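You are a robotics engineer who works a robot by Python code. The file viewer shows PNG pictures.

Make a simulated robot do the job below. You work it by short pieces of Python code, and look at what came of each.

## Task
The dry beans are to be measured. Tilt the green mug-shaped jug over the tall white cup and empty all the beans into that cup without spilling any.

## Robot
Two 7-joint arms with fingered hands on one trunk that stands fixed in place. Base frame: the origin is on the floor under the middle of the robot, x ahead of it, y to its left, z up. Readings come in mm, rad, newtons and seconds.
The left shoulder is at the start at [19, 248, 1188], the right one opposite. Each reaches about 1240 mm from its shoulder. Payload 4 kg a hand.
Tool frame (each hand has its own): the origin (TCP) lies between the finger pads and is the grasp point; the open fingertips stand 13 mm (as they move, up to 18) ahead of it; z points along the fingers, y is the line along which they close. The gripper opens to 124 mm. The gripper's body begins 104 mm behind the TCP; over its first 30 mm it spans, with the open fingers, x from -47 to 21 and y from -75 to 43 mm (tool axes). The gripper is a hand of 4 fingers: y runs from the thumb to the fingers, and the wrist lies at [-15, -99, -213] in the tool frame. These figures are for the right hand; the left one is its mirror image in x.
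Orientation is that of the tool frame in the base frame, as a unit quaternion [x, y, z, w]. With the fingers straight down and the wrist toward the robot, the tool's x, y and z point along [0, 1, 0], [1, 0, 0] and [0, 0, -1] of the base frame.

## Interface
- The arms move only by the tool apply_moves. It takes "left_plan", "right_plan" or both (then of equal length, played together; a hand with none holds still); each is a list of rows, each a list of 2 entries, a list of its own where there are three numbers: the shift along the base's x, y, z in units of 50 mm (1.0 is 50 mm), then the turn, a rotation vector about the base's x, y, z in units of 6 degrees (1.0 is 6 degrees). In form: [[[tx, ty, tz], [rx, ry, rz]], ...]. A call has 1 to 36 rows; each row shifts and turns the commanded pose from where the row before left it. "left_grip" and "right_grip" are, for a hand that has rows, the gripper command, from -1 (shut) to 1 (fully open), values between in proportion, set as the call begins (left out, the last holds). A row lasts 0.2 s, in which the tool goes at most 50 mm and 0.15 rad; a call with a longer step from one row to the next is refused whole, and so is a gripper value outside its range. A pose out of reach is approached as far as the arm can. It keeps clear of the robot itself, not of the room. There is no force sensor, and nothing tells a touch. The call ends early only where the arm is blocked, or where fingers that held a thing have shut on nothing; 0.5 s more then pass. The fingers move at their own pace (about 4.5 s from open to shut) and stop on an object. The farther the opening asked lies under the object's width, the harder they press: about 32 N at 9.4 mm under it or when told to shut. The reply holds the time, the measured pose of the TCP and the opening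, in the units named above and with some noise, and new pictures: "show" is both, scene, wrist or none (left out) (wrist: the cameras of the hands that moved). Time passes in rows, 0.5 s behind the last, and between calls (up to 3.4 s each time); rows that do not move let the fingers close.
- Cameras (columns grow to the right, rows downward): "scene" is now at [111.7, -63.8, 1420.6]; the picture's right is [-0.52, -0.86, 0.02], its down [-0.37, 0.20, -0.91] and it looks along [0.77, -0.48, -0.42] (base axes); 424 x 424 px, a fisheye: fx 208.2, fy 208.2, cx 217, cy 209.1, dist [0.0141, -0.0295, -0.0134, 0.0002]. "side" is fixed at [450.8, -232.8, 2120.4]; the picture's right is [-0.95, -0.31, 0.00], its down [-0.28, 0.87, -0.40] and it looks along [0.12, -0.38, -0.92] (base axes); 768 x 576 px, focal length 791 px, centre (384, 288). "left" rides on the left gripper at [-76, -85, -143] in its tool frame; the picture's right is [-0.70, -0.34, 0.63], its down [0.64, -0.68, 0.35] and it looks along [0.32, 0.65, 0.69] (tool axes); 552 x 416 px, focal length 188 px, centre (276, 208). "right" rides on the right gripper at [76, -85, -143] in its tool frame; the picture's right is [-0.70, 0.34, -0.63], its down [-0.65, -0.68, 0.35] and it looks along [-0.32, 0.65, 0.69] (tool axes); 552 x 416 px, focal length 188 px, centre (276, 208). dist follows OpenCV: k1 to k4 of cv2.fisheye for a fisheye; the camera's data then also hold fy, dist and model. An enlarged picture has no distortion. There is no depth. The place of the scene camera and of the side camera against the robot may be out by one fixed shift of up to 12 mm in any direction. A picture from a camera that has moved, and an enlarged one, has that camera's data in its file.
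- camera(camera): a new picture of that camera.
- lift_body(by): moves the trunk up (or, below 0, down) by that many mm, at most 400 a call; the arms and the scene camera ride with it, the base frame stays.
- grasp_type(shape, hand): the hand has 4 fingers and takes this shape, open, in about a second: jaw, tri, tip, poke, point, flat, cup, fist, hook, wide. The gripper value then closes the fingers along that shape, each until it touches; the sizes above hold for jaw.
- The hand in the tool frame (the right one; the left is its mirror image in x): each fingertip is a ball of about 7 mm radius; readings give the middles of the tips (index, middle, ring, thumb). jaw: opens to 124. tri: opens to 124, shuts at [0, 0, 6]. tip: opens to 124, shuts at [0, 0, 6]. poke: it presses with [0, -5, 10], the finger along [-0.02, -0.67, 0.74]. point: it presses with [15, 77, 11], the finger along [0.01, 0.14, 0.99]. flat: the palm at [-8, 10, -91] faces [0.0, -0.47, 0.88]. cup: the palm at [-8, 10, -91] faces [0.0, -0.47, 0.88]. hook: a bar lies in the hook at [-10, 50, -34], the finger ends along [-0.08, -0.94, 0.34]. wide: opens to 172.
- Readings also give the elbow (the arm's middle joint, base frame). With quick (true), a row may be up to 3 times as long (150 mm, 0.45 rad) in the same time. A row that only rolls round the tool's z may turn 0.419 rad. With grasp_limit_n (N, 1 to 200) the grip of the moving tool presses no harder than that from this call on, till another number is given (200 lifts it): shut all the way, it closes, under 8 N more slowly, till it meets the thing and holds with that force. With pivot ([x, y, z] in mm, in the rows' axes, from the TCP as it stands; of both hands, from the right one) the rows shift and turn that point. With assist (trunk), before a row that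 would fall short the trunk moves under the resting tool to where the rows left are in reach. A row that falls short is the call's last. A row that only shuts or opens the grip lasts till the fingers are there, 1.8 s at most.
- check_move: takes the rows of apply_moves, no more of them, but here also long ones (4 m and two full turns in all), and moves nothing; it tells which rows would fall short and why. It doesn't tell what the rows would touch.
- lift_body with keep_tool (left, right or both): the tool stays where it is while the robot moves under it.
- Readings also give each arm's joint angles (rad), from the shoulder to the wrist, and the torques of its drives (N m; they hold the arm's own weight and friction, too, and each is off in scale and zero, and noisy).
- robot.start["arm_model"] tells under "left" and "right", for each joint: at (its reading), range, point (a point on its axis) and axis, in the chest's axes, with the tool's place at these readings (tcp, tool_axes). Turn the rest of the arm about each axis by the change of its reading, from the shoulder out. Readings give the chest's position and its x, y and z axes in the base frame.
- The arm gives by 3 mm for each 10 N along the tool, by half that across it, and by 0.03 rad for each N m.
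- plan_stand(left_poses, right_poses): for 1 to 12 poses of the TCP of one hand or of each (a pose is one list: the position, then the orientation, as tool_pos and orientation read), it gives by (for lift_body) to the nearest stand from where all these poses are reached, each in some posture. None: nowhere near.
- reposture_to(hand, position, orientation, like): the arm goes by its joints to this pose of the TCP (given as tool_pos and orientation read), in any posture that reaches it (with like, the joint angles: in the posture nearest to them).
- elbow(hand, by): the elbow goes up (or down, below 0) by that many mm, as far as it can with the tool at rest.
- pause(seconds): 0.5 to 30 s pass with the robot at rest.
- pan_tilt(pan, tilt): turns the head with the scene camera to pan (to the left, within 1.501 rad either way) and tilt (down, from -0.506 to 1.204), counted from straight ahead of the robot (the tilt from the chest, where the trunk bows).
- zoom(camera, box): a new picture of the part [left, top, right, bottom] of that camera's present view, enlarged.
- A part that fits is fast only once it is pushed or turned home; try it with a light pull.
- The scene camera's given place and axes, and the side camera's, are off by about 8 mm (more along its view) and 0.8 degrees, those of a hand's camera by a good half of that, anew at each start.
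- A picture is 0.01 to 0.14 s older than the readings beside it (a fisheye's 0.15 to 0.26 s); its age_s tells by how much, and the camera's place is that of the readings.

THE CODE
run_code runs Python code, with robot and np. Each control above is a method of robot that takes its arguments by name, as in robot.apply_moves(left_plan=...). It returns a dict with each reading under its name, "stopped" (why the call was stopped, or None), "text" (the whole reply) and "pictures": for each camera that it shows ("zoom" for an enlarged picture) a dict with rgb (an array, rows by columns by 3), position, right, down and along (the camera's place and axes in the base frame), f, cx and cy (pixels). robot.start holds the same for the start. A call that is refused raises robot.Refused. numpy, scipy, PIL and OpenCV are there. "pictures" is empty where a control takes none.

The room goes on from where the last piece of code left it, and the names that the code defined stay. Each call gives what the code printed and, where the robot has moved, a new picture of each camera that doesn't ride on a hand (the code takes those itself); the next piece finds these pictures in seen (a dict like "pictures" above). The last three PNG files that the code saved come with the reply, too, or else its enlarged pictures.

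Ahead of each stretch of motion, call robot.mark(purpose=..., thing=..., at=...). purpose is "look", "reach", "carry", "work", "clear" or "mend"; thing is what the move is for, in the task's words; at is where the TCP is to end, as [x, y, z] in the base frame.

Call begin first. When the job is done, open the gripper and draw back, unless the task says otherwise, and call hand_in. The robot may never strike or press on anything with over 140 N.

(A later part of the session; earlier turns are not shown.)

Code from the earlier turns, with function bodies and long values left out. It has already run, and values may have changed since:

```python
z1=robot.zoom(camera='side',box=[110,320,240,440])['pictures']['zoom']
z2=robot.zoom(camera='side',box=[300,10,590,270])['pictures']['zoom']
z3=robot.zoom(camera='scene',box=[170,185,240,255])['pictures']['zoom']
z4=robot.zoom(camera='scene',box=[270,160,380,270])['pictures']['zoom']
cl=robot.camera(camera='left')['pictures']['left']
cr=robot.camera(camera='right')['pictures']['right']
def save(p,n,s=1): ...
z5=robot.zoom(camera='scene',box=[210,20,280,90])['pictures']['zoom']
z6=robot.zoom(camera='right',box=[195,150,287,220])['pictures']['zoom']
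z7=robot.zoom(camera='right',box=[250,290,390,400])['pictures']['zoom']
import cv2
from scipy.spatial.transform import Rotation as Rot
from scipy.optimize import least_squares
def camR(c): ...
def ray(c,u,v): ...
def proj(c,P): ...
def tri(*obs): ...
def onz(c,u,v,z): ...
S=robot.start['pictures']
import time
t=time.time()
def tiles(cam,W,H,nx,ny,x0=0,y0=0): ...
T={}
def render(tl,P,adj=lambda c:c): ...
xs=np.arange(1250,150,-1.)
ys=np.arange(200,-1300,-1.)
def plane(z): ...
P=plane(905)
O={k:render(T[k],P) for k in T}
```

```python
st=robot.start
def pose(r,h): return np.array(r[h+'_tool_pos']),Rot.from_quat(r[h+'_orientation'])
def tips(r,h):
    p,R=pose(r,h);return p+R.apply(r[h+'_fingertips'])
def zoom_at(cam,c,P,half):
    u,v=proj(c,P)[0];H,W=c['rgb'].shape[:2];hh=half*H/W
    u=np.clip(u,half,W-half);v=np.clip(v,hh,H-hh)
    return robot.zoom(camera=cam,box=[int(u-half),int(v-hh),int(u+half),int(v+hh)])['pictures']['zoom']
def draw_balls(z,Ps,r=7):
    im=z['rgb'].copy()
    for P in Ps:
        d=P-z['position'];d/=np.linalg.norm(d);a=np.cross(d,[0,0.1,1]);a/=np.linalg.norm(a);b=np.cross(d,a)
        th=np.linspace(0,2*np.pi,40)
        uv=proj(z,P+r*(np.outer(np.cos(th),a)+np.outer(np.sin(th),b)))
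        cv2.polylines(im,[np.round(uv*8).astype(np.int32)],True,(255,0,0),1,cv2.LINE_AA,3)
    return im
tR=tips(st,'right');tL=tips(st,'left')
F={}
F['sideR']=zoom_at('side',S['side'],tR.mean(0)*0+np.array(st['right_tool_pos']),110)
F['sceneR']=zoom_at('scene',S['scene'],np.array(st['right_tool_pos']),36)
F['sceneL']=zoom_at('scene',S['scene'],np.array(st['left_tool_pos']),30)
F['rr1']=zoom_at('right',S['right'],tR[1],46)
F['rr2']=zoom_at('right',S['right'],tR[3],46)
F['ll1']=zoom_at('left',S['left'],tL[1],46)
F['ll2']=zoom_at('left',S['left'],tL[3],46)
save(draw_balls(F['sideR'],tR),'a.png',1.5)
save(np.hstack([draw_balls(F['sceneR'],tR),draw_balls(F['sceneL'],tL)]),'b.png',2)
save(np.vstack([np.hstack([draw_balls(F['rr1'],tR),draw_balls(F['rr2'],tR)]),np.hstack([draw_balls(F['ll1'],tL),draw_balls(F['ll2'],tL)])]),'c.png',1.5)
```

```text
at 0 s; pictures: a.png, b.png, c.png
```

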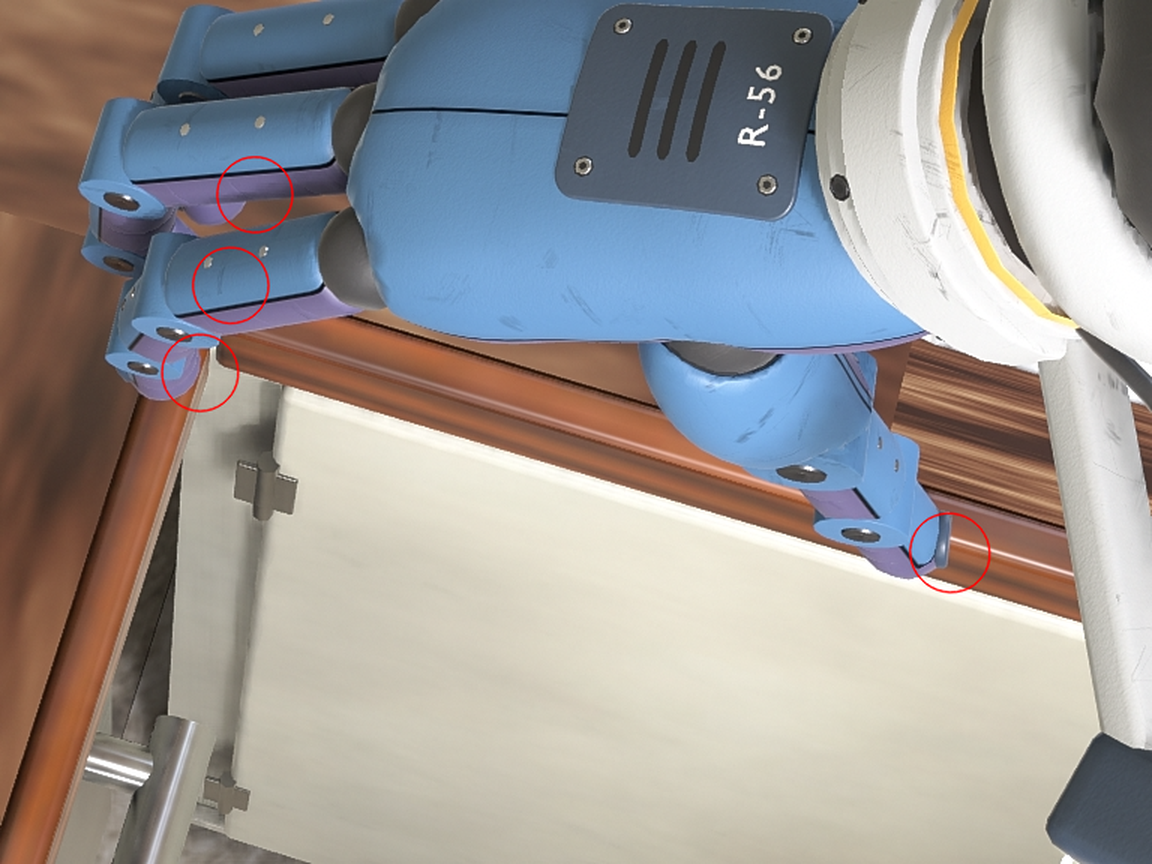

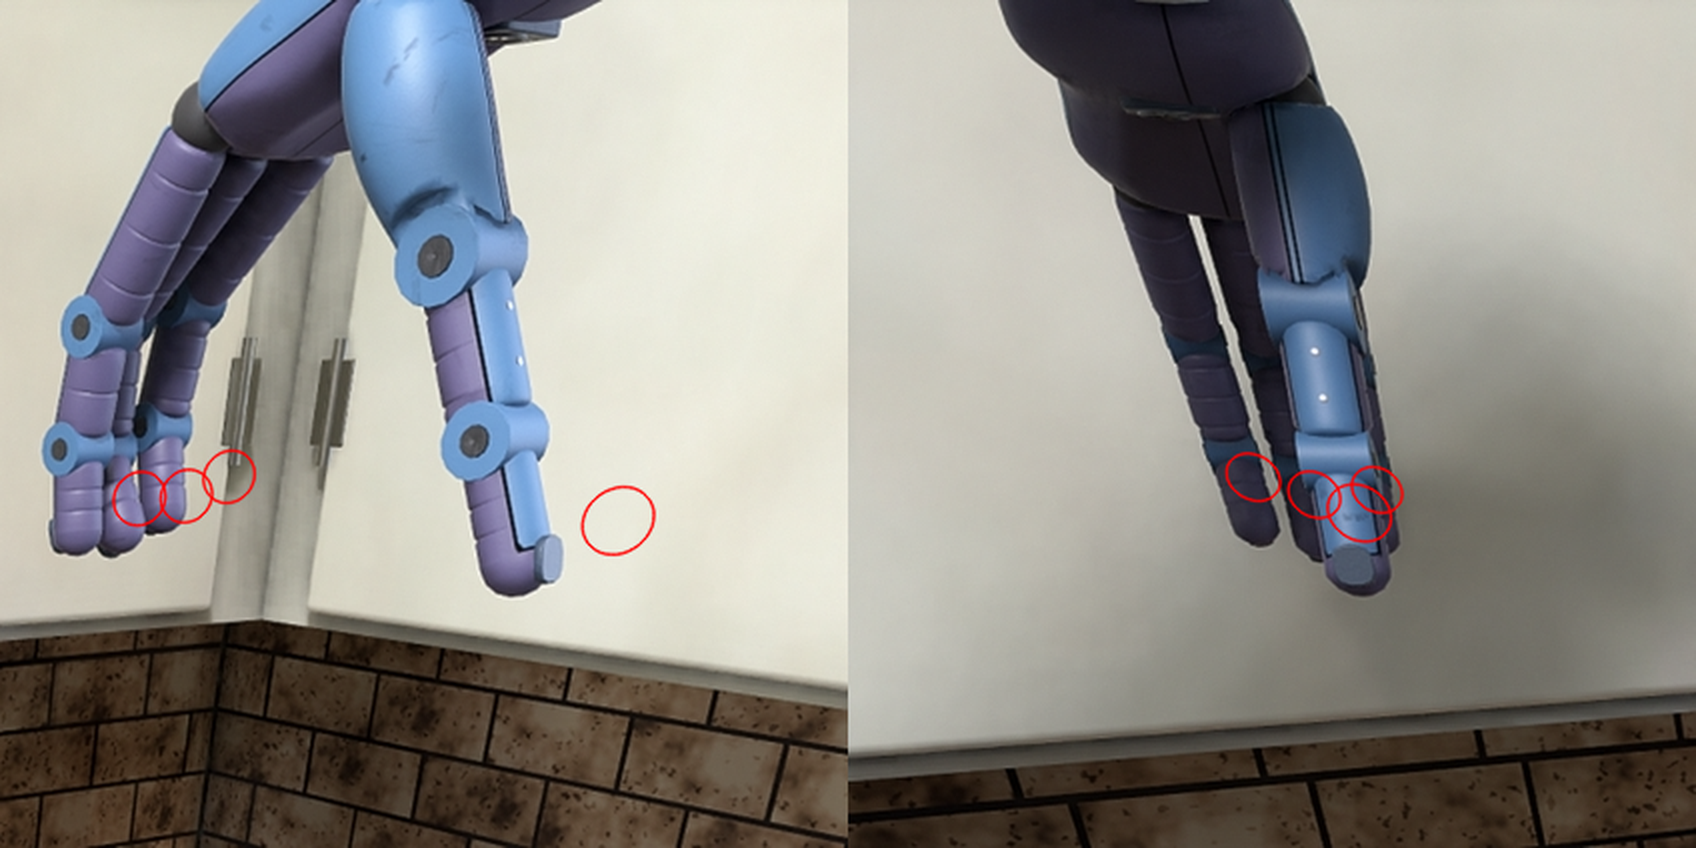

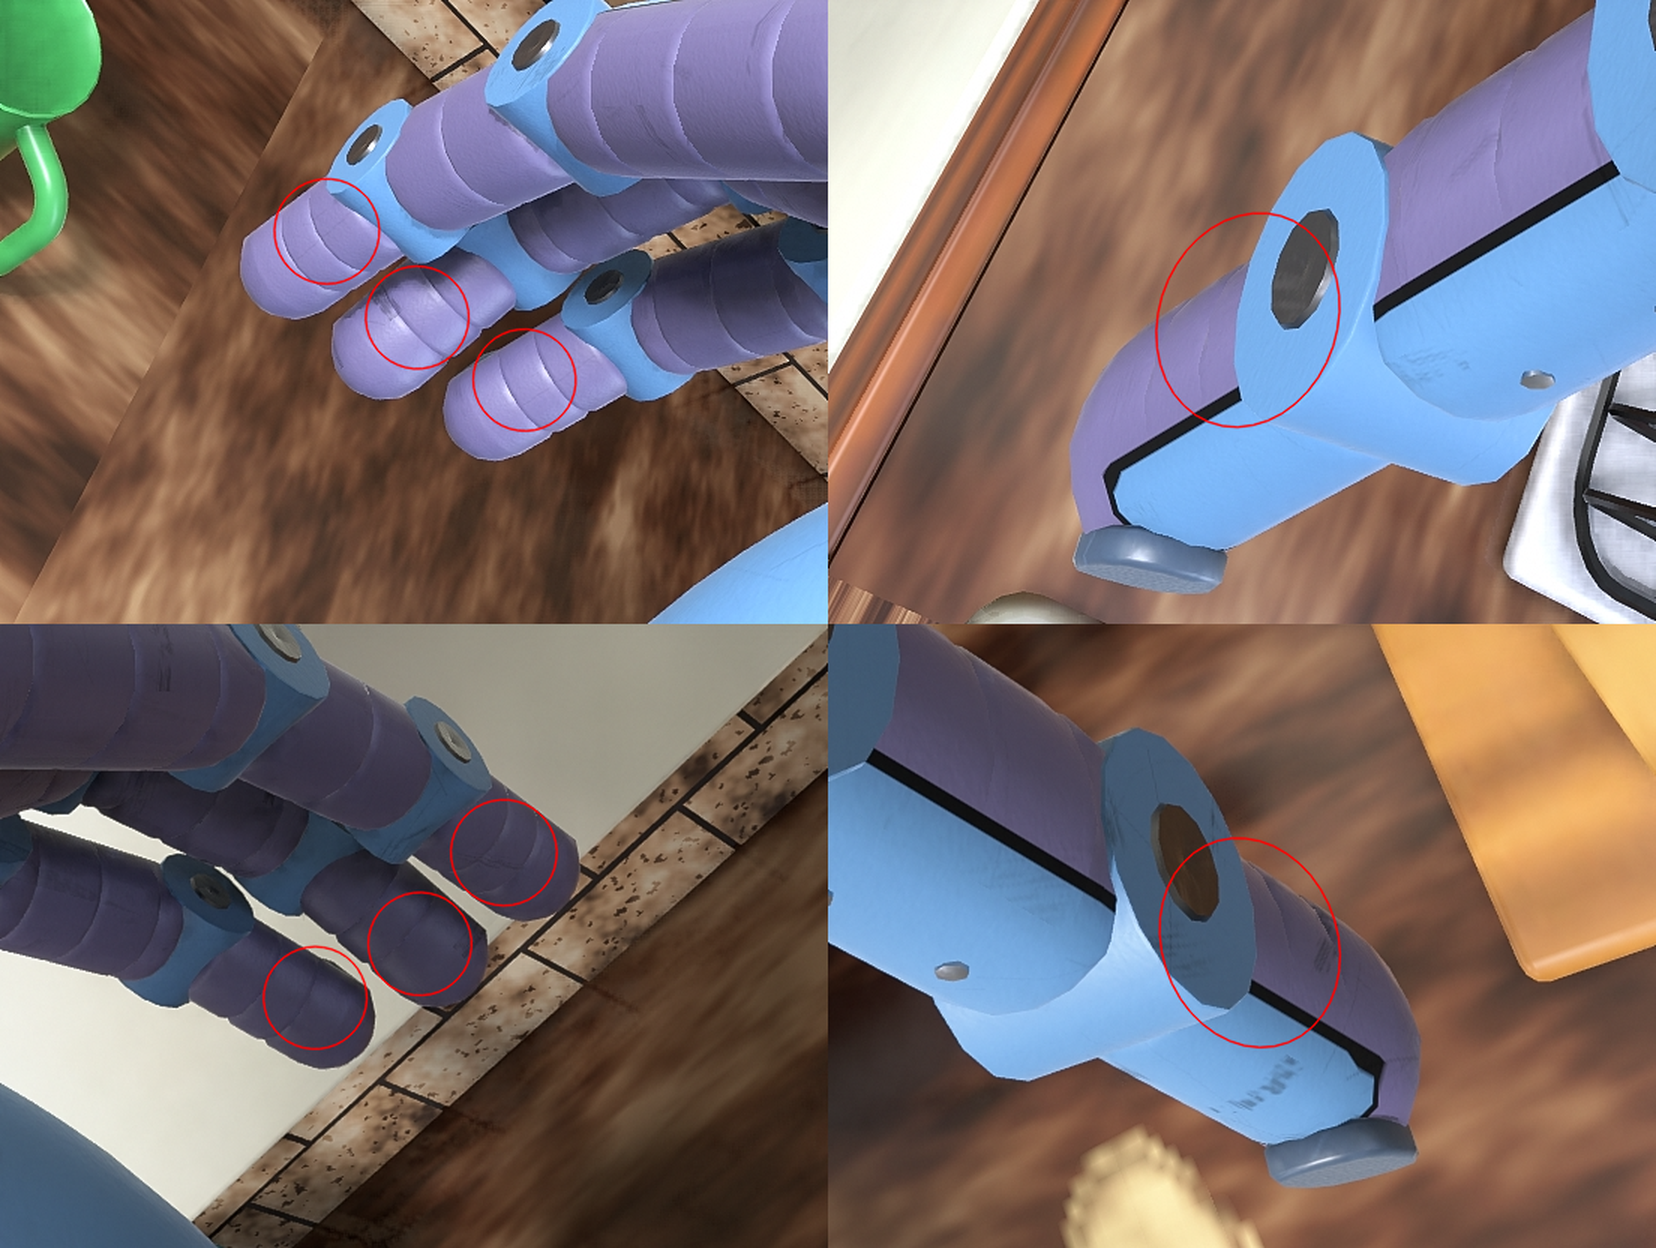

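```python
def prep(im):
    g=np.log(cv2.cvtColor(im,cv2.COLOR_RGB2GRAY).astype(np.float32)+12)
    return cv2.GaussianBlur(g,(0,0),1.3)-cv2.GaussianBlur(g,(0,0),9)
def woodmask(im):
    h=cv2.cvtColor(cv2.GaussianBlur(im,(0,0),1.5),cv2.COLOR_RGB2HSV)
    return (h[...,0]<22)&(h[...,1]>50)&(h[...,2]>12)
def match(O,P,valid,hs=30,sr=32,step=40,thr=0.72,mask=True):
    G={k:prep(O[k]) for k in O};M={k:(woodmask(O[k]) if mask else O[k].sum(-1)>0) for k in O};out=[]
    ks=list(O)
    for i in range(hs+sr,P.shape[0]-hs-sr,step):
        for j in range(hs+sr,P.shape[1]-hs-sr,step):
            if not valid(P[i,j]):continue
            for a in range(len(ks)):
                for b in range(a+1,len(ks)):
                    A,B=ks[a],ks[b]
                    if M[A][i-hs:i+hs+1,j-hs:j+hs+1].mean()<.99 or M[B][i-hs:i+hs+1,j-hs:j+hs+1].mean()<.97: continue
                    r=cv2.matchTemplate(G[B][i-hs-sr:i+hs+sr+1,j-hs-sr:j+hs+sr+1],G[A][i-hs:i+hs+1,j-hs:j+hs+1],cv2.TM_CCOEFF_NORMED)
                    y,x=np.unravel_index(r.argmax(),r.shape)
                    if r[y,x]<thr or min(x,y)==0 or max(x,y)==2*sr: continue
                    dy=(r[y-1,x]-r[y+1,x])/2/(r[y-1,x]+r[y+1,x]-2*r[y,x]);dx=(r[y,x-1]-r[y,x+1])/2/(r[y,x-1]+r[y,x+1]-2*r[y,x])
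                    out.append((A,P[i,j],B,P[i,j]+(P[1,0]-P[0,0])*(y+dy-sr)+(P[0,1]-P[0,0])*(x+dx-sr),r[y,x]))
    return out
def vc(p):
    x,y,_=p
    if x>1120 or y<-1200: return False
    if x<590 and y>-670: return False
    if x<380: return False
    if 610<x<1020 and y>-390: return False
    if x<860 and y<-820: return False
    return True
mc=match(O,P,vc)
from collections import Counter
print(Counter((m[0],m[2]) for m in mc))
Z,Y=np.meshgrid(np.arange(1400,850,-1.),np.arange(300,-1300,-1.),indexing='ij');Pw=np.stack([np.full_like(Z,1172),Y,Z],-1)
Ow={k:render(T[k],Pw) for k in ('scene','right','left')}
mw=match(Ow,Pw,lambda p:950<p[2]<1230,thr=.75)
Z,X=np.meshgrid(np.arange(1400,850,-1.),np.arange(1250,100,-1.),indexing='ij');Pv=np.stack([X,np.full_like(Z,-1258),Z],-1)
Ov={k:render(T[k],Pv) for k in ('scene','right','side')}
mv=match(Ov,Pv,lambda p:950<p[2]<1230,thr=.7)
print(Counter((m[0],m[2]) for m in mw),Counter((m[0],m[2]) for m in mv))
ctrl=[('side',F['sideR'],160/1.5,362/1.5,tR[0]),('side',F['sideR'],210/1.5,187/1.5,tR[2]),('side',F['sideR'],904/1.5,540/1.5,tR[3]),
('scene',F['sceneR'],39,265.5,tR[0]),('scene',F['sceneR'],59.5,266.5,tR[1]),('scene',F['sceneR'],81,255,tR[2]),('scene',F['sceneR'],256.5,281.5,tR[3]),
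('scene',F['sceneL'],(1254-848)/2,261,tL[2]),('scene',F['sceneL'],(1359-848)/2,284,tL[3]),
('right',F['rr1'],292/1.5,267/1.5,tR[0]),('right',F['rr1'],383/1.5,348/1.5,tR[1]),('right',F['rr1'],494/1.5,409/1.5,tR[2]),('right',F['rr2'],334/1.5,452/1.5,tR[3]),
('left',F['ll1'],528/1.5,244/1.5,tL[0]),('left',F['ll1'],437/1.5,332/1.5,tL[1]),('left',F['ll1'],325/1.5,394/1.5,tL[2]),('left',F['ll2'],502/1.5,426/1.5,tL[3])]
cams=['side','scene','right','left'];C0={k:np.array(S[k]['position']) for k in cams}
def arr(m):
    ia=np.array([cams.index(x[0]) for x in m]);ib=np.array([cams.index(x[2]) for x in m])
    return ia,np.array([x[1]-C0[x[0]] for x in m]),ib,np.array([x[3]-C0[x[2]] for x in m])
AR=[arr(m) for m in (mc,mw,mv)]
def res(p,full=False):
    o=np.array([C0[k] for k in cams])+p[:12].reshape(4,3);Rm=Rot.from_rotvec(p[12:24].reshape(4,3)/1000).as_matrix()
    h,xw,yw,yaw,tz=p[24:29];yaw/=1000
    out=[]
    for (ia,da,ib,db),n,d in zip(AR,[np.array([0,0,1.]),np.array([np.cos(yaw),np.sin(yaw),0]),np.array([-np.sin(yaw),np.cos(yaw),0])],[h,xw,yw]):
        def hit(i,dd):
            dd=np.einsum('nij,nj->ni',Rm[i],dd);return o[i]+dd*((d-o[i]@n)/(dd@n))[:,None]
        out.append((hit(ia,da)-hit(ib,db)).ravel()/1.0)
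    cc=[]
    for k,z,u,v,Pt in ctrl:
        i=cams.index(k);d=Rm[i]@ray(z,u,v)[1];cc.append(np.cross(Pt+[0,0,tz]-o[i],d)/0.8)
    out.append(np.concatenate(cc))
    out.append(np.concatenate([p[:6]/10,p[6:12]/4,p[12:18]/10,p[18:24]/6,[tz/1.5]]))
    return out if full else np.concatenate(out)
p0=np.r_[np.zeros(24),905,1172,-1258,0,0]
sol=least_squares(res,p0,loss='soft_l1');sol=least_squares(res,sol.x,loss='cauchy',f_scale=2);p=sol.x
print(p[:12].reshape(4,3),p[12:24].reshape(4,3),p[24:])
for r in res(p,True):print(len(r),np.median(abs(r)),np.percentile(abs(r),90))
print(res(p,True)[3].reshape(-1,3))
```

```text
Counter({('right', 'scene'): 112, ('side', 'scene'): 106, ('side', 'right'): 79, ('right', 'left'): 55, ('left', 'scene'): 47, ('side', 'left'): 10})
Counter({('scene', 'right'): 80}) Counter({('scene', 'right'): 11, ('scene', 'side'): 4})
[[ -3.86   -2.262   7.233]
 [-21.357  -7.628  12.094]
 [  8.121  -1.533   0.088]
 [  7.934   2.213  -2.552]] [[  5.042   2.169 -10.03 ]
 [  9.526  -5.777   5.72 ]
 [  2.255  -5.342  -8.619]
 [  0.704  -1.057   6.225]] [  909.973  1178.054 -1256.979    -1.209    -0.03 ]
1227 0.057319851551483225 0.4965769974463457
240 0.10636557257211621 0.4056885389235446
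45 0.02121465972720671 0.12729329974192752
51 0.45969093251557513 1.2021788099297481
25 0.5776630704433678 1.7646239742631222
[[-0.558 -0.321  0.052]
 [ 0.1   -0.81   0.286]
 [ 0.81   0.212 -0.155]
 [-0.638 -0.549 -1.202]
 [ 0.804  0.765  0.592]
 [-0.004 -0.047  0.451]
 [ 0.734  0.46   0.561]
 [ 0.067 -1.411  0.233]
 [-0.153  0.711 -1.585]
 [-0.591  0.178 -0.662]
 [ 0.025 -0.14   0.105]
 [ 0.03  -0.363  0.29 ]
 [ 0.841  1.794 -0.901]
 [ 0.032  0.081  0.069]
 [ 0.156 -0.855 -0.33 ]
 [ 0.903 -0.458  0.628]
 [-1.591  1.268  0.571]]
at 0 s; pictures: none, as the robot has not moved
```

```python
CAL={}
for i,k in enumerate(cams):
    R0=camR(S[k]);CAL[k]=(R0.T@p[3*i:3*i+3],R0.T@p[12+3*i:15+3*i]/1000)
def adj(c,k):
    c=dict(c);R0=camR(c);R1=R0@Rot.from_rotvec(CAL[k][1]).as_matrix()
    c['position']=np.array(c['position'])+R0@CAL[k][0];c['right'],c['down'],c['along']=R1.T;return c
a1,a2,a3,a4,a6,a7=adj(z1,'side'),adj(z2,'side'),adj(z3,'scene'),adj(z4,'scene'),adj(z6,'right'),adj(z7,'right');acl=adj(cl,'left');acr=adj(cr,'right');aside=adj(S['side'],'side');ascene=adj(S['scene'],'scene')
print('jug rim',tri((a1,303,270),(a3,200,166),(a6,607/2,316/2),(acl,1015/2,246/2)))
print('cup rim',tri((a2,494,172),(a4,433/2,340/2),(a7,742/2,465/2)))
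print('pink rim',tri((a2,352,95),(a4,326/2,275/2),(a7,823/2,205/2)))
print('bowl rim',tri((a2,285,318),(a4,210/2,396/2)))
print('mat corner',tri((a2,555,549),(a4,388/2,636/2),(a7,92/2,535/2)))
print('rack top corner far',tri((a2,89,333),(a4,54/2,334/2)))
print('rack top near',tri((a2,542,455),(a4,396/2,484/2),(a7,323/2,519/2)))
print('board corner',tri((aside,120,456),(a3,48,270),(a6,268/2,122/2),(acl,872/2,345/2)))
print('counter inner',tri((a4,30/2,645/2),(acr,447/2,566/2)))
print('cab door corner',tri((a2,707,138),(a4,636/2,116/2)))
print('cab corner',tri((a2,757,143),(a4,692/2,140/2)))
print('cab front door corner',tri((aside,79,330),(acr,588/2,233/2)))
def fitcirc(obs,x0):
    def f(x):
        return np.concatenate([[np.linalg.norm(onz(c,u/s,v/s,x[2])[:2]-x[:2])-x[3] for u,v in pts] for c,s,pts in obs])
    s=least_squares(f,x0);return s.x,np.abs(s.fun).max()
print('jug',fitcirc([(a1,1,[(156,285),(320,129),(450,260),(290,411),(200,183),(410,160),(410,355),(195,375)]),(a3,1,[(142,167),(258,163),(198,141),(200,191)]),(a6,2,[(564,188),(729,350),(650,444),(486,270),(680,245),(530,375)])],[860,-450,1020,42]))
print('cup',fitcirc([(a2,1,[(423,168),(566,177),(492,114),(497,230)]),(a4,2,[(363,326),(503,351),(420,317),(440,361)]),(a7,2,[(725,318),(755,613),(674,440),(809,480)])],[520,-1058,1070,50]))
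```

```text
jug rim (array([ 856.913, -456.809, 1021.283]), array([1.895, 0.658, 0.55 , 1.952]))
cup rim (array([  513.181, -1054.371,  1079.475]), array([1.482, 0.214, 1.315]))
pink rim (array([  628.506, -1072.087,  1101.566]), array([0.315, 0.226, 0.119]))
bowl rim (array([ 635.795, -938.172, 1001.311]), array([1.516, 1.516]))
mat corner (array([ 394.427, -851.253,  918.635]), array([0.809, 0.802, 1.569]))
rack top corner far (array([ 763.653, -861.797, 1034.462]), array([0.376, 0.376]))
rack top near (array([ 424.893, -862.424, 1034.51 ]), array([0.551, 0.526, 1.06 ]))
board corner (array([ 892.054, -340.468,  943.587]), array([1.176, 0.6  , 0.063, 0.968]))
counter inner (array([ 536.781, -623.085,  903.326]), array([0.786, 0.786]))
cab door corner (array([ 387.673, -937.815, 1304.976]), array([0.661, 0.661]))
cab corner (array([ 358.784, -952.245, 1293.646]), array([0.017, 0.017]))
cab front door corner (array([ 855.872, -422.876, 1310.165]), array([1.261, 1.261]))
jug (array([ 859.247, -457.637, 1020.677,   44.381]), np.float64(1.09675734071957))
cup (array([  514.254, -1053.613,  1080.962,    52.449]), np.float64(3.4270563257257365))
at 0 s; pictures: none, as the robot has not moved
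```

```python
def circ(c,r,n=[0,0,1],N=72):
    n=np.array(n,float);n/=np.linalg.norm(n);a=np.cross(n,[1,0.01,0.02]);a/=np.linalg.norm(a);b=np.cross(n,a);th=np.linspace(0,2*np.pi,N)
    return np.array(c)+r*(np.outer(np.cos(th),a)+np.outer(np.sin(th),b))
def ov(z,curves,s=1,col=(255,0,0)):
    im=cv2.resize(z['rgb'],None,fx=s,fy=s,interpolation=cv2.INTER_CUBIC)
    for C in curves: cv2.polylines(im,[np.round((proj(z,C)*s-.5)*8).astype(np.int32)],False,col,1,cv2.LINE_AA,3)
    return im
print('handle upper root',tri((a1,440,203),(a3,254,186),(a6,635/2,458/2)))
print('handle lower root',tri((a1,489,274),(a3,253,266),(a6,523/2,546/2)))
print('handle mid',tri((a1,571,168),(a3,305,226),(a6,625/2,613/2)))
J=np.array([859.2,-457.6,910.])
cur=[circ(J+[0,0,110.7],44.3),circ(J+[0,0,90],42.3),circ(J+[0,0,20],42.3),circ(J+[0,0,0],33)]
save(np.hstack([ov(a1,cur),ov(a3,cur,576/424)]),'a.png',1.3)
CUP=np.array([514,-1054,1080.])
k1=adj(zoom_at('side',aside,CUP-[0,0,50],70),'side');k2=adj(zoom_at('scene',ascene,CUP-[0,0,50],30),'scene');k3=adj(zoom_at('right',acr,CUP-[0,0,50],40),'right')
cur=[circ(CUP,52),circ(CUP-[0,0,135],42)]
save(np.hstack([ov(k1,cur),ov(k2,cur,576/424)]),'b.png',1.3);save(ov(k3,cur,2),'c.png')
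```

```text
handle upper root (array([ 833.766, -491.946, 1005.09 ]), array([0.714, 0.734, 0.329]))
handle lower root (array([ 833.821, -491.136,  933.523]), array([0.648, 0.852, 0.798]))
handle mid (array([ 809.447, -523.686,  972.617]), array([0.57 , 0.288, 0.808]))
at 0 s; pictures: a.png, b.png, c.png
```

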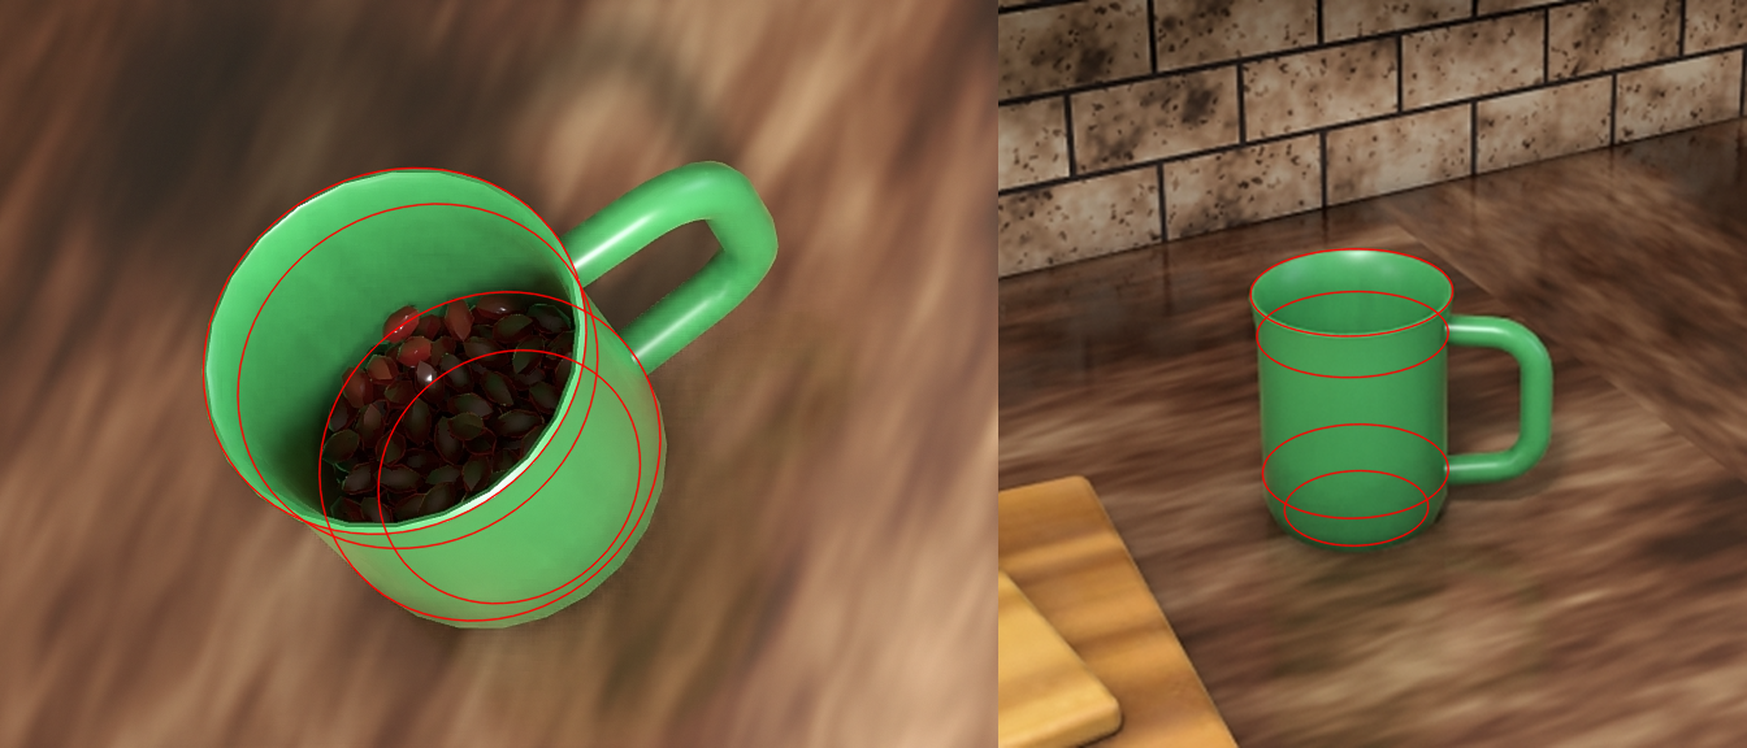

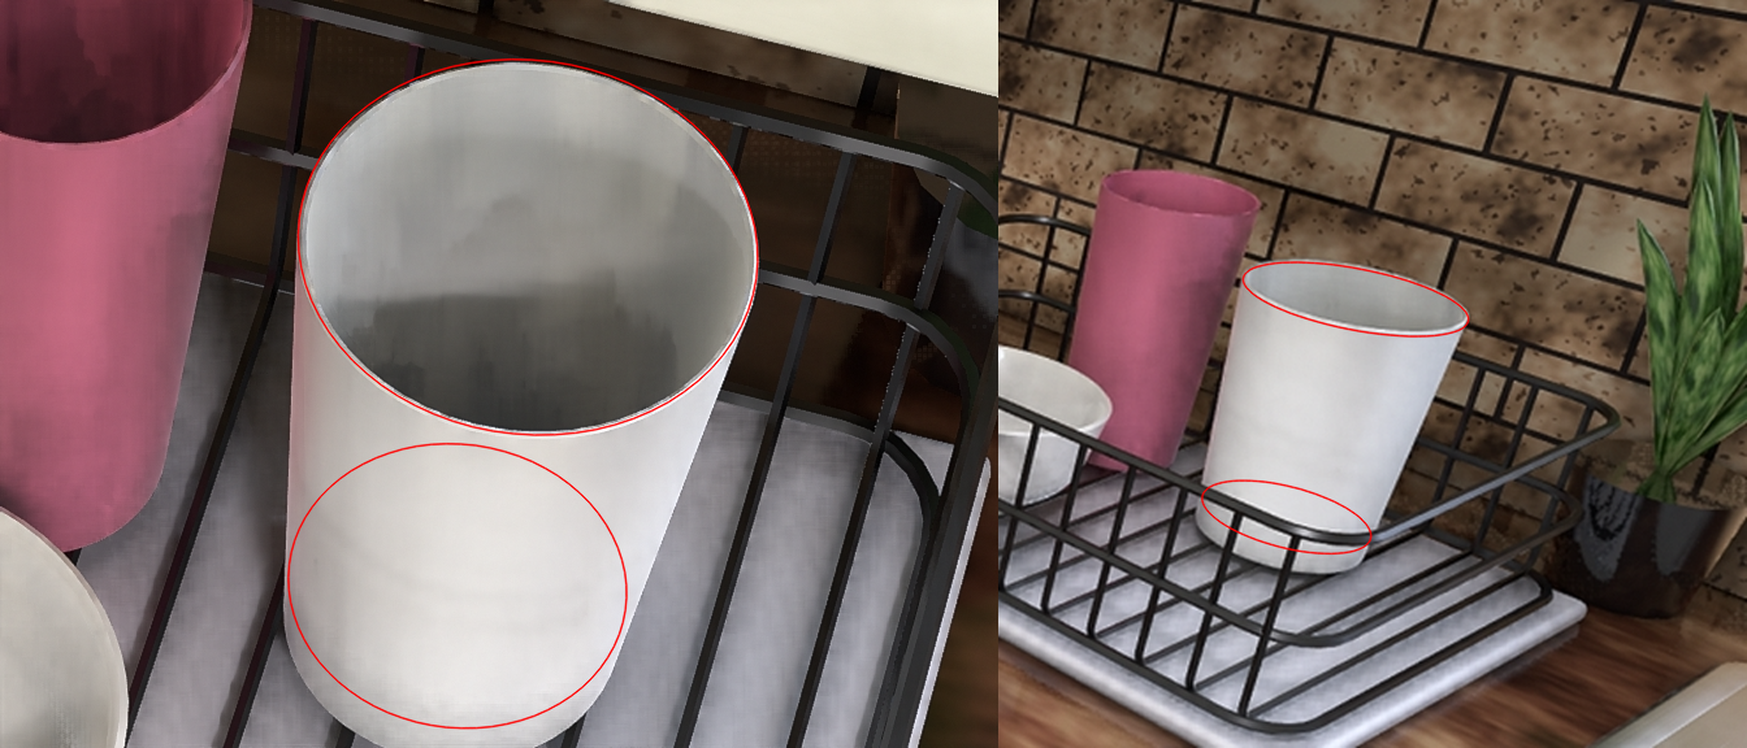

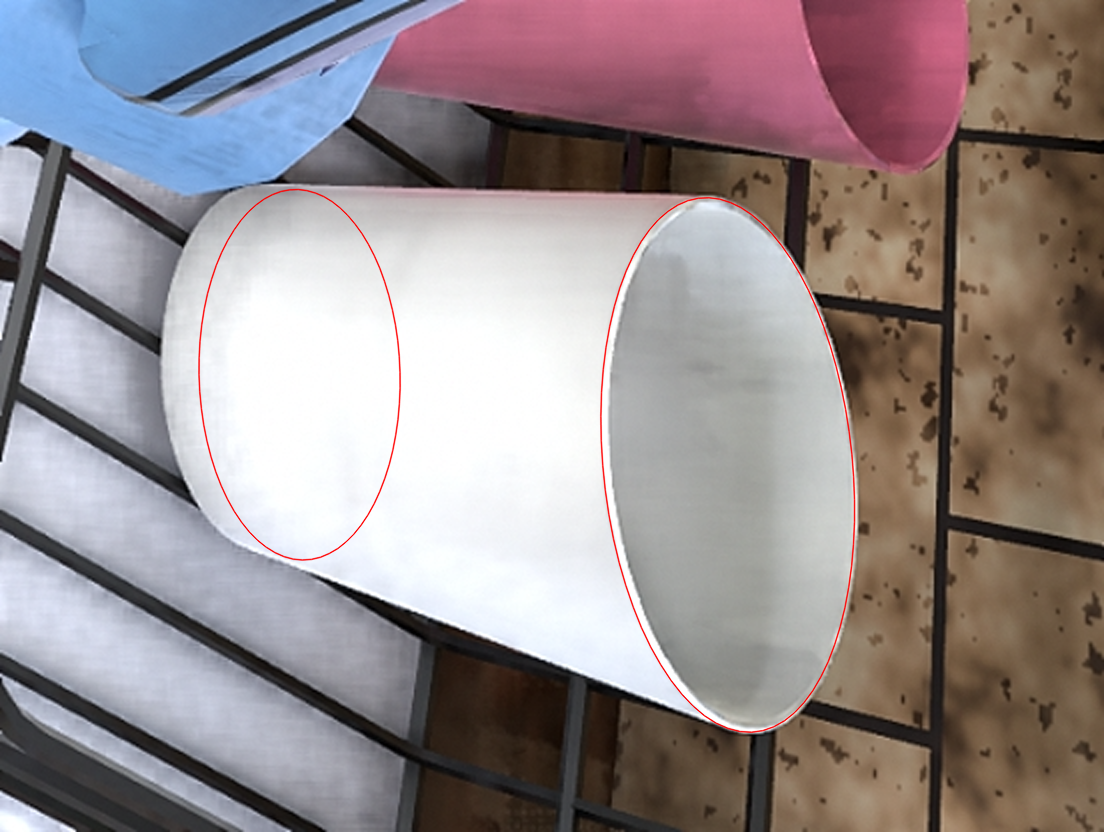

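```python
def Rz(d): return Rot.from_euler('z',d,degrees=True)
def graspR(al,pitch):
    a,t=np.radians([al,pitch]);f=np.array([np.cos(a),np.sin(a),0]);u=np.array([0,0,1.])
    z=f*np.cos(t)-u*np.sin(t);x=f*np.sin(t)+u*np.cos(t);return Rot.from_matrix(np.stack([x,np.cross(z,x),z],1))
def dirv(d): return np.array([np.cos(np.radians(d)),np.sin(np.radians(d)),0])
def rows(p0,R0,poses):
    out=[]
    for p1,R1 in poses:
        out.append([list(map(float,(p1-p0)/50)),list(map(float,np.degrees((R1*R0.inv()).as_rotvec())/6))]);p0,R0=p1,R1
    return out
AL,PI=57,12
Rg=graspR(AL,PI);pg=J+[0,0,68]-4*dirv(AL)
def pourpose(psi,phi,tilt,lip):
    Rj=Rot.from_rotvec(np.radians(tilt)*dirv(psi+90))*Rz(psi-phi-AL)
    lip0=J+[0,0,110.7]+44.3*dirv(AL+phi)
    return lip+Rj.apply(pg-lip0),Rj*Rg
p0_,R0_=pose(st,'right')
for psi in (0,25):
    lip=CUP-15*dirv(psi)+[0,0,10]
    ps=[(pg-110*dirv(AL)+[0,0,30],Rg),(pg,Rg),(pg+[-60,-40,170],Rg)]+[pourpose(psi,53,0,lip+[0,0,100])]+[pourpose(psi,53,t,lip) for t in (60,90,120,140)]
    r=robot.check_move(right_plan=rows(p0_,R0_,ps));print(r)
h1=adj(robot.zoom(camera='scene',box=[235,30,360,155])['pictures']['zoom'],'scene')
def jugcurves(Jp=J,Rj=Rot.identity()):
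    hd=dirv(-127);up=np.array([0,0,1.])
    cs=[circ([0,0,110.7],44.3),circ([0,0,15],42.5),circ([0,0,0],33),np.array([hd*42+up*95,hd*68+up*95,hd*79+up*90,hd*83+up*80,hd*83+up*38,hd*79+up*28,hd*68+up*23.5,hd*42+up*23.5])]
    return [Jp+Rj.apply(c) for c in cs]
Rj=R0_*Rg.inv()
save(ov(h1,jugcurves(p0_+Rj.apply(J-pg),Rj),2),'a.png')
h2=adj(robot.zoom(camera='right',box=[310,330,425,416])['pictures']['zoom'],'right');save(h2,'b.png',1.5)
h3=adj(robot.zoom(camera='side',box=[530,0,768,178])['pictures']['zoom'],'side');save(h3,'c.png',1)
```

```text
{'stopped': None, 'text': 'right hand would fall short: row 4 (row 4: joint 1, 5 at its end (1 is at the shoulder); short by 297.0 mm and 0.89 rad; another posture of the arm reaches the last pose; with assist the robot looks for a place from which the rows are in reach)\nright fingertips at the last pose, as now bent (base frame): [[550.0, -1095.0, 1182.0], [541.0, -1092.0, 1196.0], [536.0, -1086.0, 1212.0], [464.0, -1008.0, 1118.0]]', 'right hand would fall short': 'row 4 (row 4: joint 1, 5 at its end (1 is at the shoulder); short by 297.0 mm and 0.89 rad; another posture of the arm reaches the last pose; with assist the robot looks for a place from which the rows are in reach)', 'right fingertips at the last pose, as now bent (base frame)': [[550.0, -1095.0, 1182.0], [541.0, -1092.0, 1196.0], [536.0, -1086.0, 1212.0], [464.0, -1008.0, 1118.0]], 'pictures': {}}
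{'stopped': None, 'text': 'right hand would fall short: row 4, 5, 6, 7, 8 (row 4: joint 5 at its end (1 is at the shoulder); short by 103.0 mm and 0.227 rad; another posture of the arm reaches the last pose; with assist the robot looks for a place from which the rows are in reach)\nright fingertips at the last pose, as now bent (base frame): [[565.0, -1075.0, 1182.0], [556.0, -1076.0, 1196.0], [548.0, -1073.0, 1212.0], [450.0, -1033.0, 1118.0]]', 'right hand would fall short': 'row 4, 5, 6, 7, 8 (row 4: joint 5 at its end (1 is at the shoulder); short by 103.0 mm and 0.227 rad; another posture of the arm reaches the last pose; with assist the robot looks for a place from which the rows are in reach)', 'right fingertips at the last pose, as now bent (base frame)': [[565.0, -1075.0, 1182.0], [556.0, -1076.0, 1196.0], [548.0, -1073.0, 1212.0], [450.0, -1033.0, 1118.0]], 'pictures': {}}
at 0 s; pictures: scene, side, a.png, b.png, c.png
```

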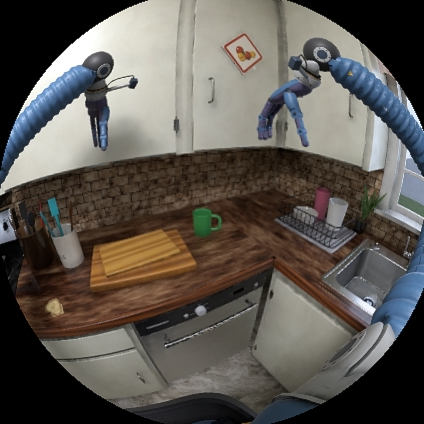

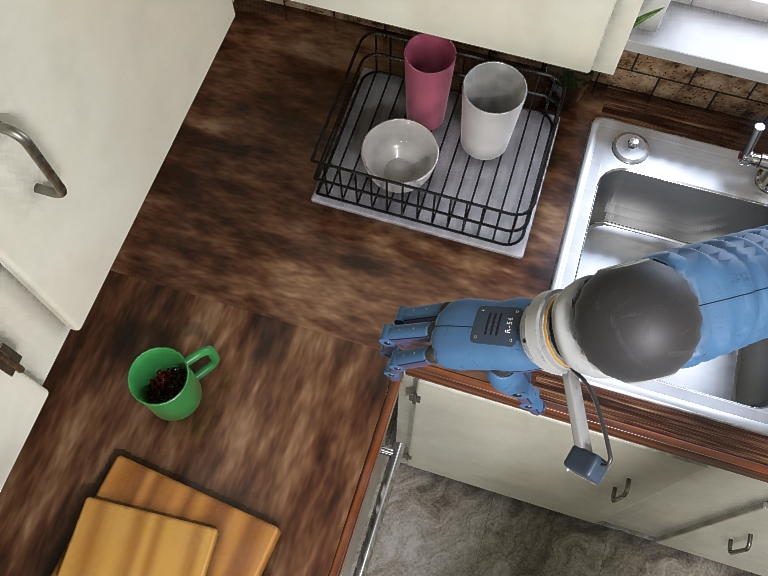

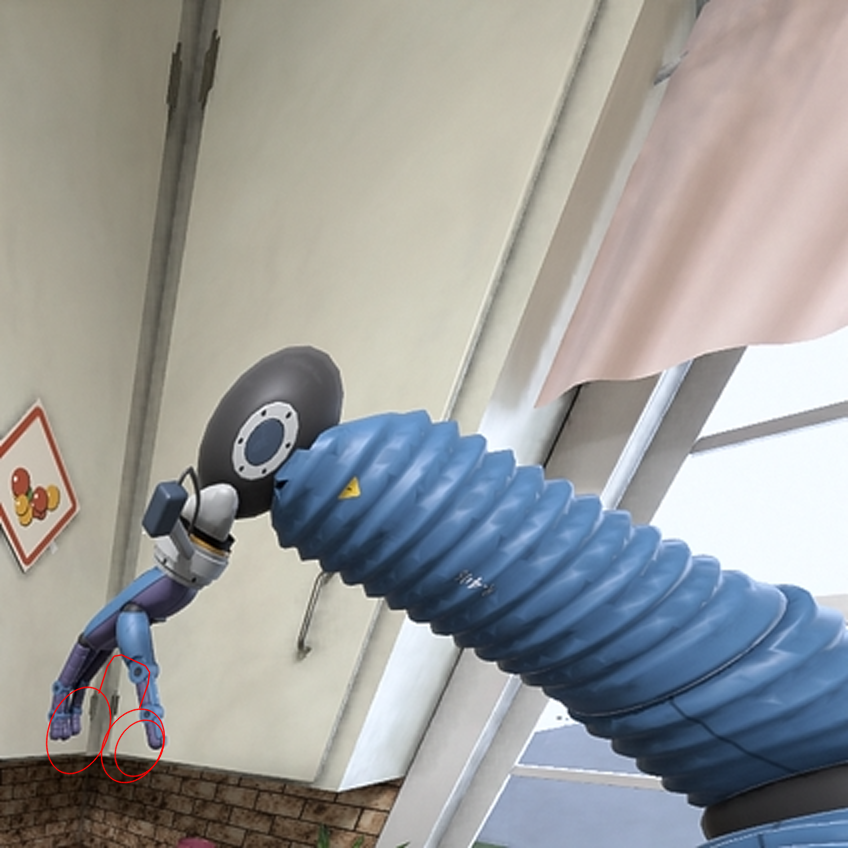

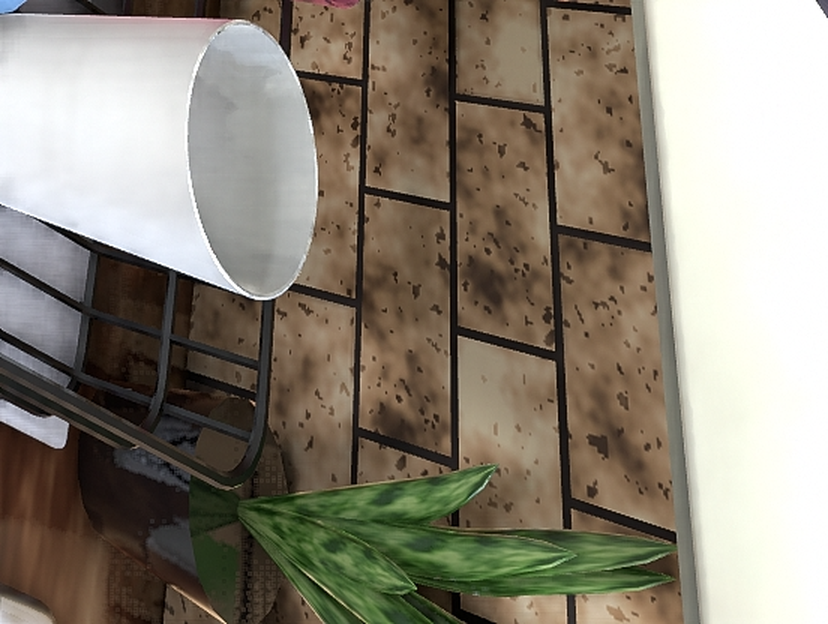

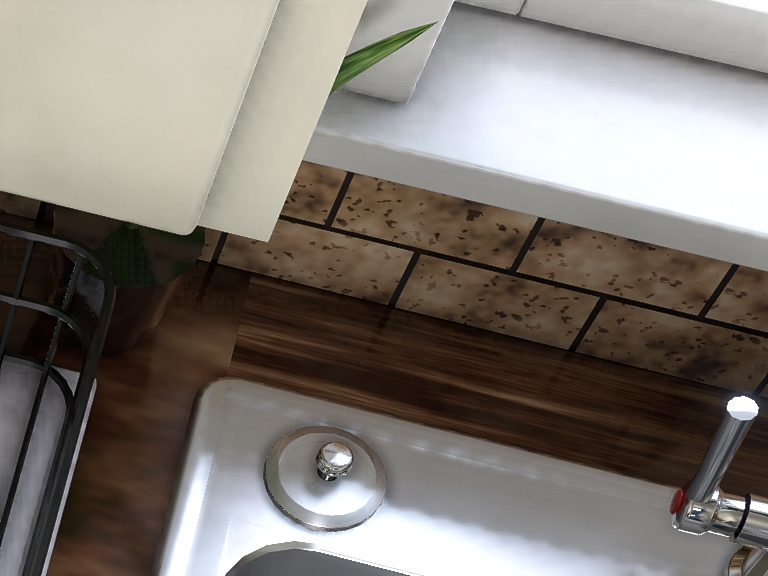

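```python
print('leaves',tri((a4,607/2,293/2),(h2,496/1.5,466/1.5)),tri((a4,650/2,215/2),(h2,680/1.5,547/1.5)),tri((a4,618/2,460/2),(h2,240/1.5,512/1.5)))
AM=st['arm_model']['right'];qa=np.array(AM['at']);PT=np.array(AM['point']);AX=np.array(AM['axis']);AX/=np.linalg.norm(AX,axis=1)[:,None];RG=np.array(AM['range'])
CP=np.array(st['chest position']);CR=np.array(st['chest axes']).T
def fk(q,CP=CP,CR=CR):
    R=CR.copy();t=CP.copy();pts=[];axs=[]
    for i in range(7):
        pts.append(R@PT[i]+t);axs.append(R@AX[i])
        Ri=cv2.Rodrigues(AX[i]*(q[i]-qa[i]))[0];t=t+R@(PT[i]-Ri@PT[i]);R=R@Ri
    return R@AM['tcp']+t,R@np.array(AM['tool_axes']).T,np.array(pts),np.array(axs)
q0=np.array(st['right_joint angles']);print(fk(q0))
W=np.array([-15,-99,-213.]);w0=p0_+R0_.apply(W)
for uv in [(300,346),(343,400),(199,470),(250,518),(225,385)]:
    o,d=ray(h1,uv[0]/2,uv[1]/2);print('wrist radius',np.linalg.norm(np.cross(w0-o,d)))
def swivel(q):
    _,_,pts,_=fk(q);s,e,w=pts[1],pts[3],pts[5];n=(w-s)/np.linalg.norm(w-s);d=np.array([0,0,-1.]);d-=n*(d@n);d/=np.linalg.norm(d)
    return np.degrees(np.arctan2((e-s)@np.cross(d,n),(e-s)@d))
print('swivel',swivel(q0))
def ik(p,R,sw,q):
    def f(q):
        P,M,_,_=fk(q);return np.r_[(P-p)/200,cv2.Rodrigues(M@R.as_matrix().T)[0].ravel(),np.radians(swivel(q)-sw)]
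    return least_squares(f,q).x
wrap=lambda a:(a+np.pi)%(2*np.pi)-np.pi
for sw in (50,70,90,110):
    print('sw',sw);q=q0
    psi=20;lip=CUP-15*dirv(psi)+[0,0,10]
    ps=[(pg-110*dirv(AL)+[0,0,30],Rg),(pg,Rg),(pg+[-60,-40,170],Rg),(np.array([700,-800,1170.]),Rz(-45)*Rg)]+[pourpose(psi,53,0,lip+[0,0,100])]+[pourpose(psi,53,t,lip) for t in (60,90,120,140)]
    for P_,R_ in ps:
        q=ik(P_,R_,sw,q);qq=wrap(q.copy())
        if qq[5]<0: qq[4:]=wrap(np.array([qq[4]+np.pi,-qq[5],qq[6]+np.pi]))
        print(qq,'elbow',fk(q)[2][3].round(),'wrist',fk(q)[2][5].round())
```

```text
leaves (array([  447.436, -1187.576,  1120.458]), array([0.393, 0.393])) (array([  441.782, -1196.702,  1190.23 ]), array([0.132, 0.132])) (array([  404.341, -1230.126,   964.848]), array([3.963, 3.963]))
(array([ 430.076, -456.296, 1397.472]), array([[ 0.002,  1.   ,  0.002],
       [ 1.   , -0.002, -0.002],
       [-0.002,  0.002, -1.   ]]), array([[  19.015, -162.816, 1187.765],
       [  18.995, -248.117, 1187.767],
       [   7.09 , -395.992, 1235.823],
       [   5.531, -735.108, 1373.277],
       [ 116.441, -669.031, 1464.146],
       [ 330.425, -470.633, 1610.471],
       [ 363.589, -470.798, 1566.651]]), array([[-0.   , -1.   ,  0.   ],
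       [-0.971,  0.   , -0.237],
       [-0.076, -0.948,  0.309],
       [-0.702,  0.271,  0.659],
       [ 0.656,  0.608,  0.448],
       [-0.483,  0.794, -0.369],
       [ 0.604, -0.003, -0.797]]))
wrist radius 44.49329093192269
wrist radius 44.84573791673766
wrist radius 40.886237520636534
wrist radius 42.76042174490694
wrist radius 47.40218678144722
swivel 79.18024490796091
sw 50
[ 0.318  0.914  0.043  1.639 -1.657  0.6   -2.228] elbow [ 140. -661.  893.] wrist [ 599. -677. 1038.]
[ 0.468  0.842 -0.184  1.615 -1.883  0.509 -2.047] elbow [ 196. -631.  882.] wrist [ 659. -585. 1008.]
[ 0.507  0.994 -0.038  1.768 -1.861  0.707 -1.862] elbow [ 179. -683.  949.] wrist [ 599. -625. 1178.]
[ 0.075  1.075  0.479  1.814 -2.612  0.846 -1.19 ] elbow [  58. -713.  956.] wrist [ 472. -747. 1200.]
[-0.359  1.016  0.969  1.745 -3.101  1.109 -0.836] elbow [ -59. -706.  951.] wrist [ 331. -874. 1177.]
[-0.273  1.027  0.861  1.731  2.963  1.186 -1.77 ] elbow [ -35. -707.  947.] wrist [ 365. -861. 1166.]
[-0.146  1.073  0.736  1.706  2.862  1.209 -2.255] elbow [   3. -717.  960.] wrist [ 408. -846. 1185.]
[ 0.002  1.084  0.57   1.67   2.755  1.178 -2.726] elbow [  40. -717.  961.] wrist [ 455. -829. 1179.]
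[ 0.078  1.072  0.473  1.643  2.692  1.133 -3.034] elbow [  59. -713.  955.] wrist [ 481. -819. 1161.]
sw 70
[ 0.367  1.158 -0.249  1.639 -1.407  0.337 -2.251] elbow [ 121. -721.  993.] wrist [ 599. -677. 1038.]
[ 0.62   1.068 -0.561  1.615 -1.836  0.258 -1.848] elbow [ 191. -694.  980.] wrist [ 659. -585. 1008.]
[ 0.632  1.248 -0.386  1.768 -1.753  0.436 -1.741] elbow [ 146. -737. 1058.] wrist [ 599. -624. 1178.]
[-0.288  1.306  0.589  1.814 -2.664  0.707 -0.834] elbow [  10. -755. 1068.] wrist [ 472. -747. 1200.]
[-0.839  1.145  1.158  1.745 -3.029  1.088 -0.526] elbow [-114. -735. 1059.] wrist [ 331. -874. 1177.]
[-0.735  1.179  1.038  1.731  3.073  1.221 -1.478] elbow [ -87. -741. 1054.] wrist [ 365. -861. 1166.]
[-0.617  1.248  0.93   1.706  2.989  1.268 -1.974] elbow [ -48. -751. 1066.] wrist [ 408. -846. 1185.]
[-0.39   1.289  0.69   1.67   2.887  1.263 -2.456] elbow [  -7. -754. 1065.] wrist [ 455. -829. 1179.]
[-0.226  1.291  0.507  1.643  2.82   1.233 -2.769] elbow [  16. -753. 1057.] wrist [ 481. -819. 1161.]
sw 90
[ 0.819  1.367 -0.931  1.639 -0.474  0.109 -2.967] elbow [ 128. -751. 1107.] wrist [ 599. -677. 1038.]
[ 1.081  1.222 -1.236  1.615  3.114  0.038 -0.277] elbow [ 206. -725. 1091.] wrist [ 659. -585. 1008.]
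[ 1.553  1.415 -1.521  1.768 -1.673  0.159 -1.606] elbow [ 136. -756. 1182.] wrist [ 599. -624. 1178.]
[ 1.519  1.694 -1.463  1.815 -2.809  0.592 -0.4  ] elbow [  -9. -769. 1194.] wrist [ 472. -747. 1200.]
[ 1.643  1.937 -1.609  1.746 -2.966  1.048 -0.214] elbow [-133. -747. 1182.] wrist [ 331. -874. 1177.]
[ 1.684  1.88  -1.66   1.731 -3.094  1.224 -1.185] elbow [-104. -755. 1176.] wrist [ 365. -861. 1166.]
[ 1.625  1.804 -1.584  1.707  3.127  1.291 -1.691] elbow [ -66. -762. 1186.] wrist [ 408. -846. 1185.]
[ 1.671  1.722 -1.636  1.67   3.035  1.312 -2.182] elbow [ -23. -768. 1183.] wrist [ 455. -829. 1179.]
[ 1.862  1.676 -1.843  1.644  2.968  1.299 -2.501] elbow [   2. -769. 1173.] wrist [ 481. -819. 1161.]
sw 110
[ 2.029  1.343 -2.369  1.64   1.255  0.247  1.803] elbow [ 159. -749. 1221.] wrist [ 599. -677. 1038.]
[ 1.77   1.193 -2.135  1.615  1.836  0.26   1.238] elbow [ 240. -720. 1202.] wrist [ 659. -585. 1008.]
[ 2.545  1.26  -2.727  1.768  1.673  0.12   1.542] elbow [ 149. -739. 1306.] wrist [ 599. -624. 1178.]
[-2.771  1.281  2.582  1.815 -3.054  0.531  0.127] elbow [   6. -752. 1321.] wrist [ 472. -747. 1200.]
[-2.18   1.162  1.93   1.746 -2.92   0.993  0.105] elbow [-113. -739. 1305.] wrist [ 331. -874. 1177.]
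[-2.248  1.216  1.994  1.731 -2.983  1.195 -0.893] elbow [ -83. -747. 1298.] wrist [ 365. -861. 1166.]
[-2.428  1.253  2.198  1.707 -3.018  1.276 -1.408] elbow [ -48. -751. 1307.] wrist [ 408. -846. 1185.]
[-2.648  1.307  2.419  1.67  -3.094  1.32  -1.905] elbow [  -5. -756. 1301.] wrist [ 455. -829. 1179.]
[-2.813  1.345  2.571  1.644  3.126  1.324 -2.228] elbow [  21. -759. 1290.] wrist [ 481. -819. 1161.]
at 0 s; pictures: none, as the robot has not moved
```

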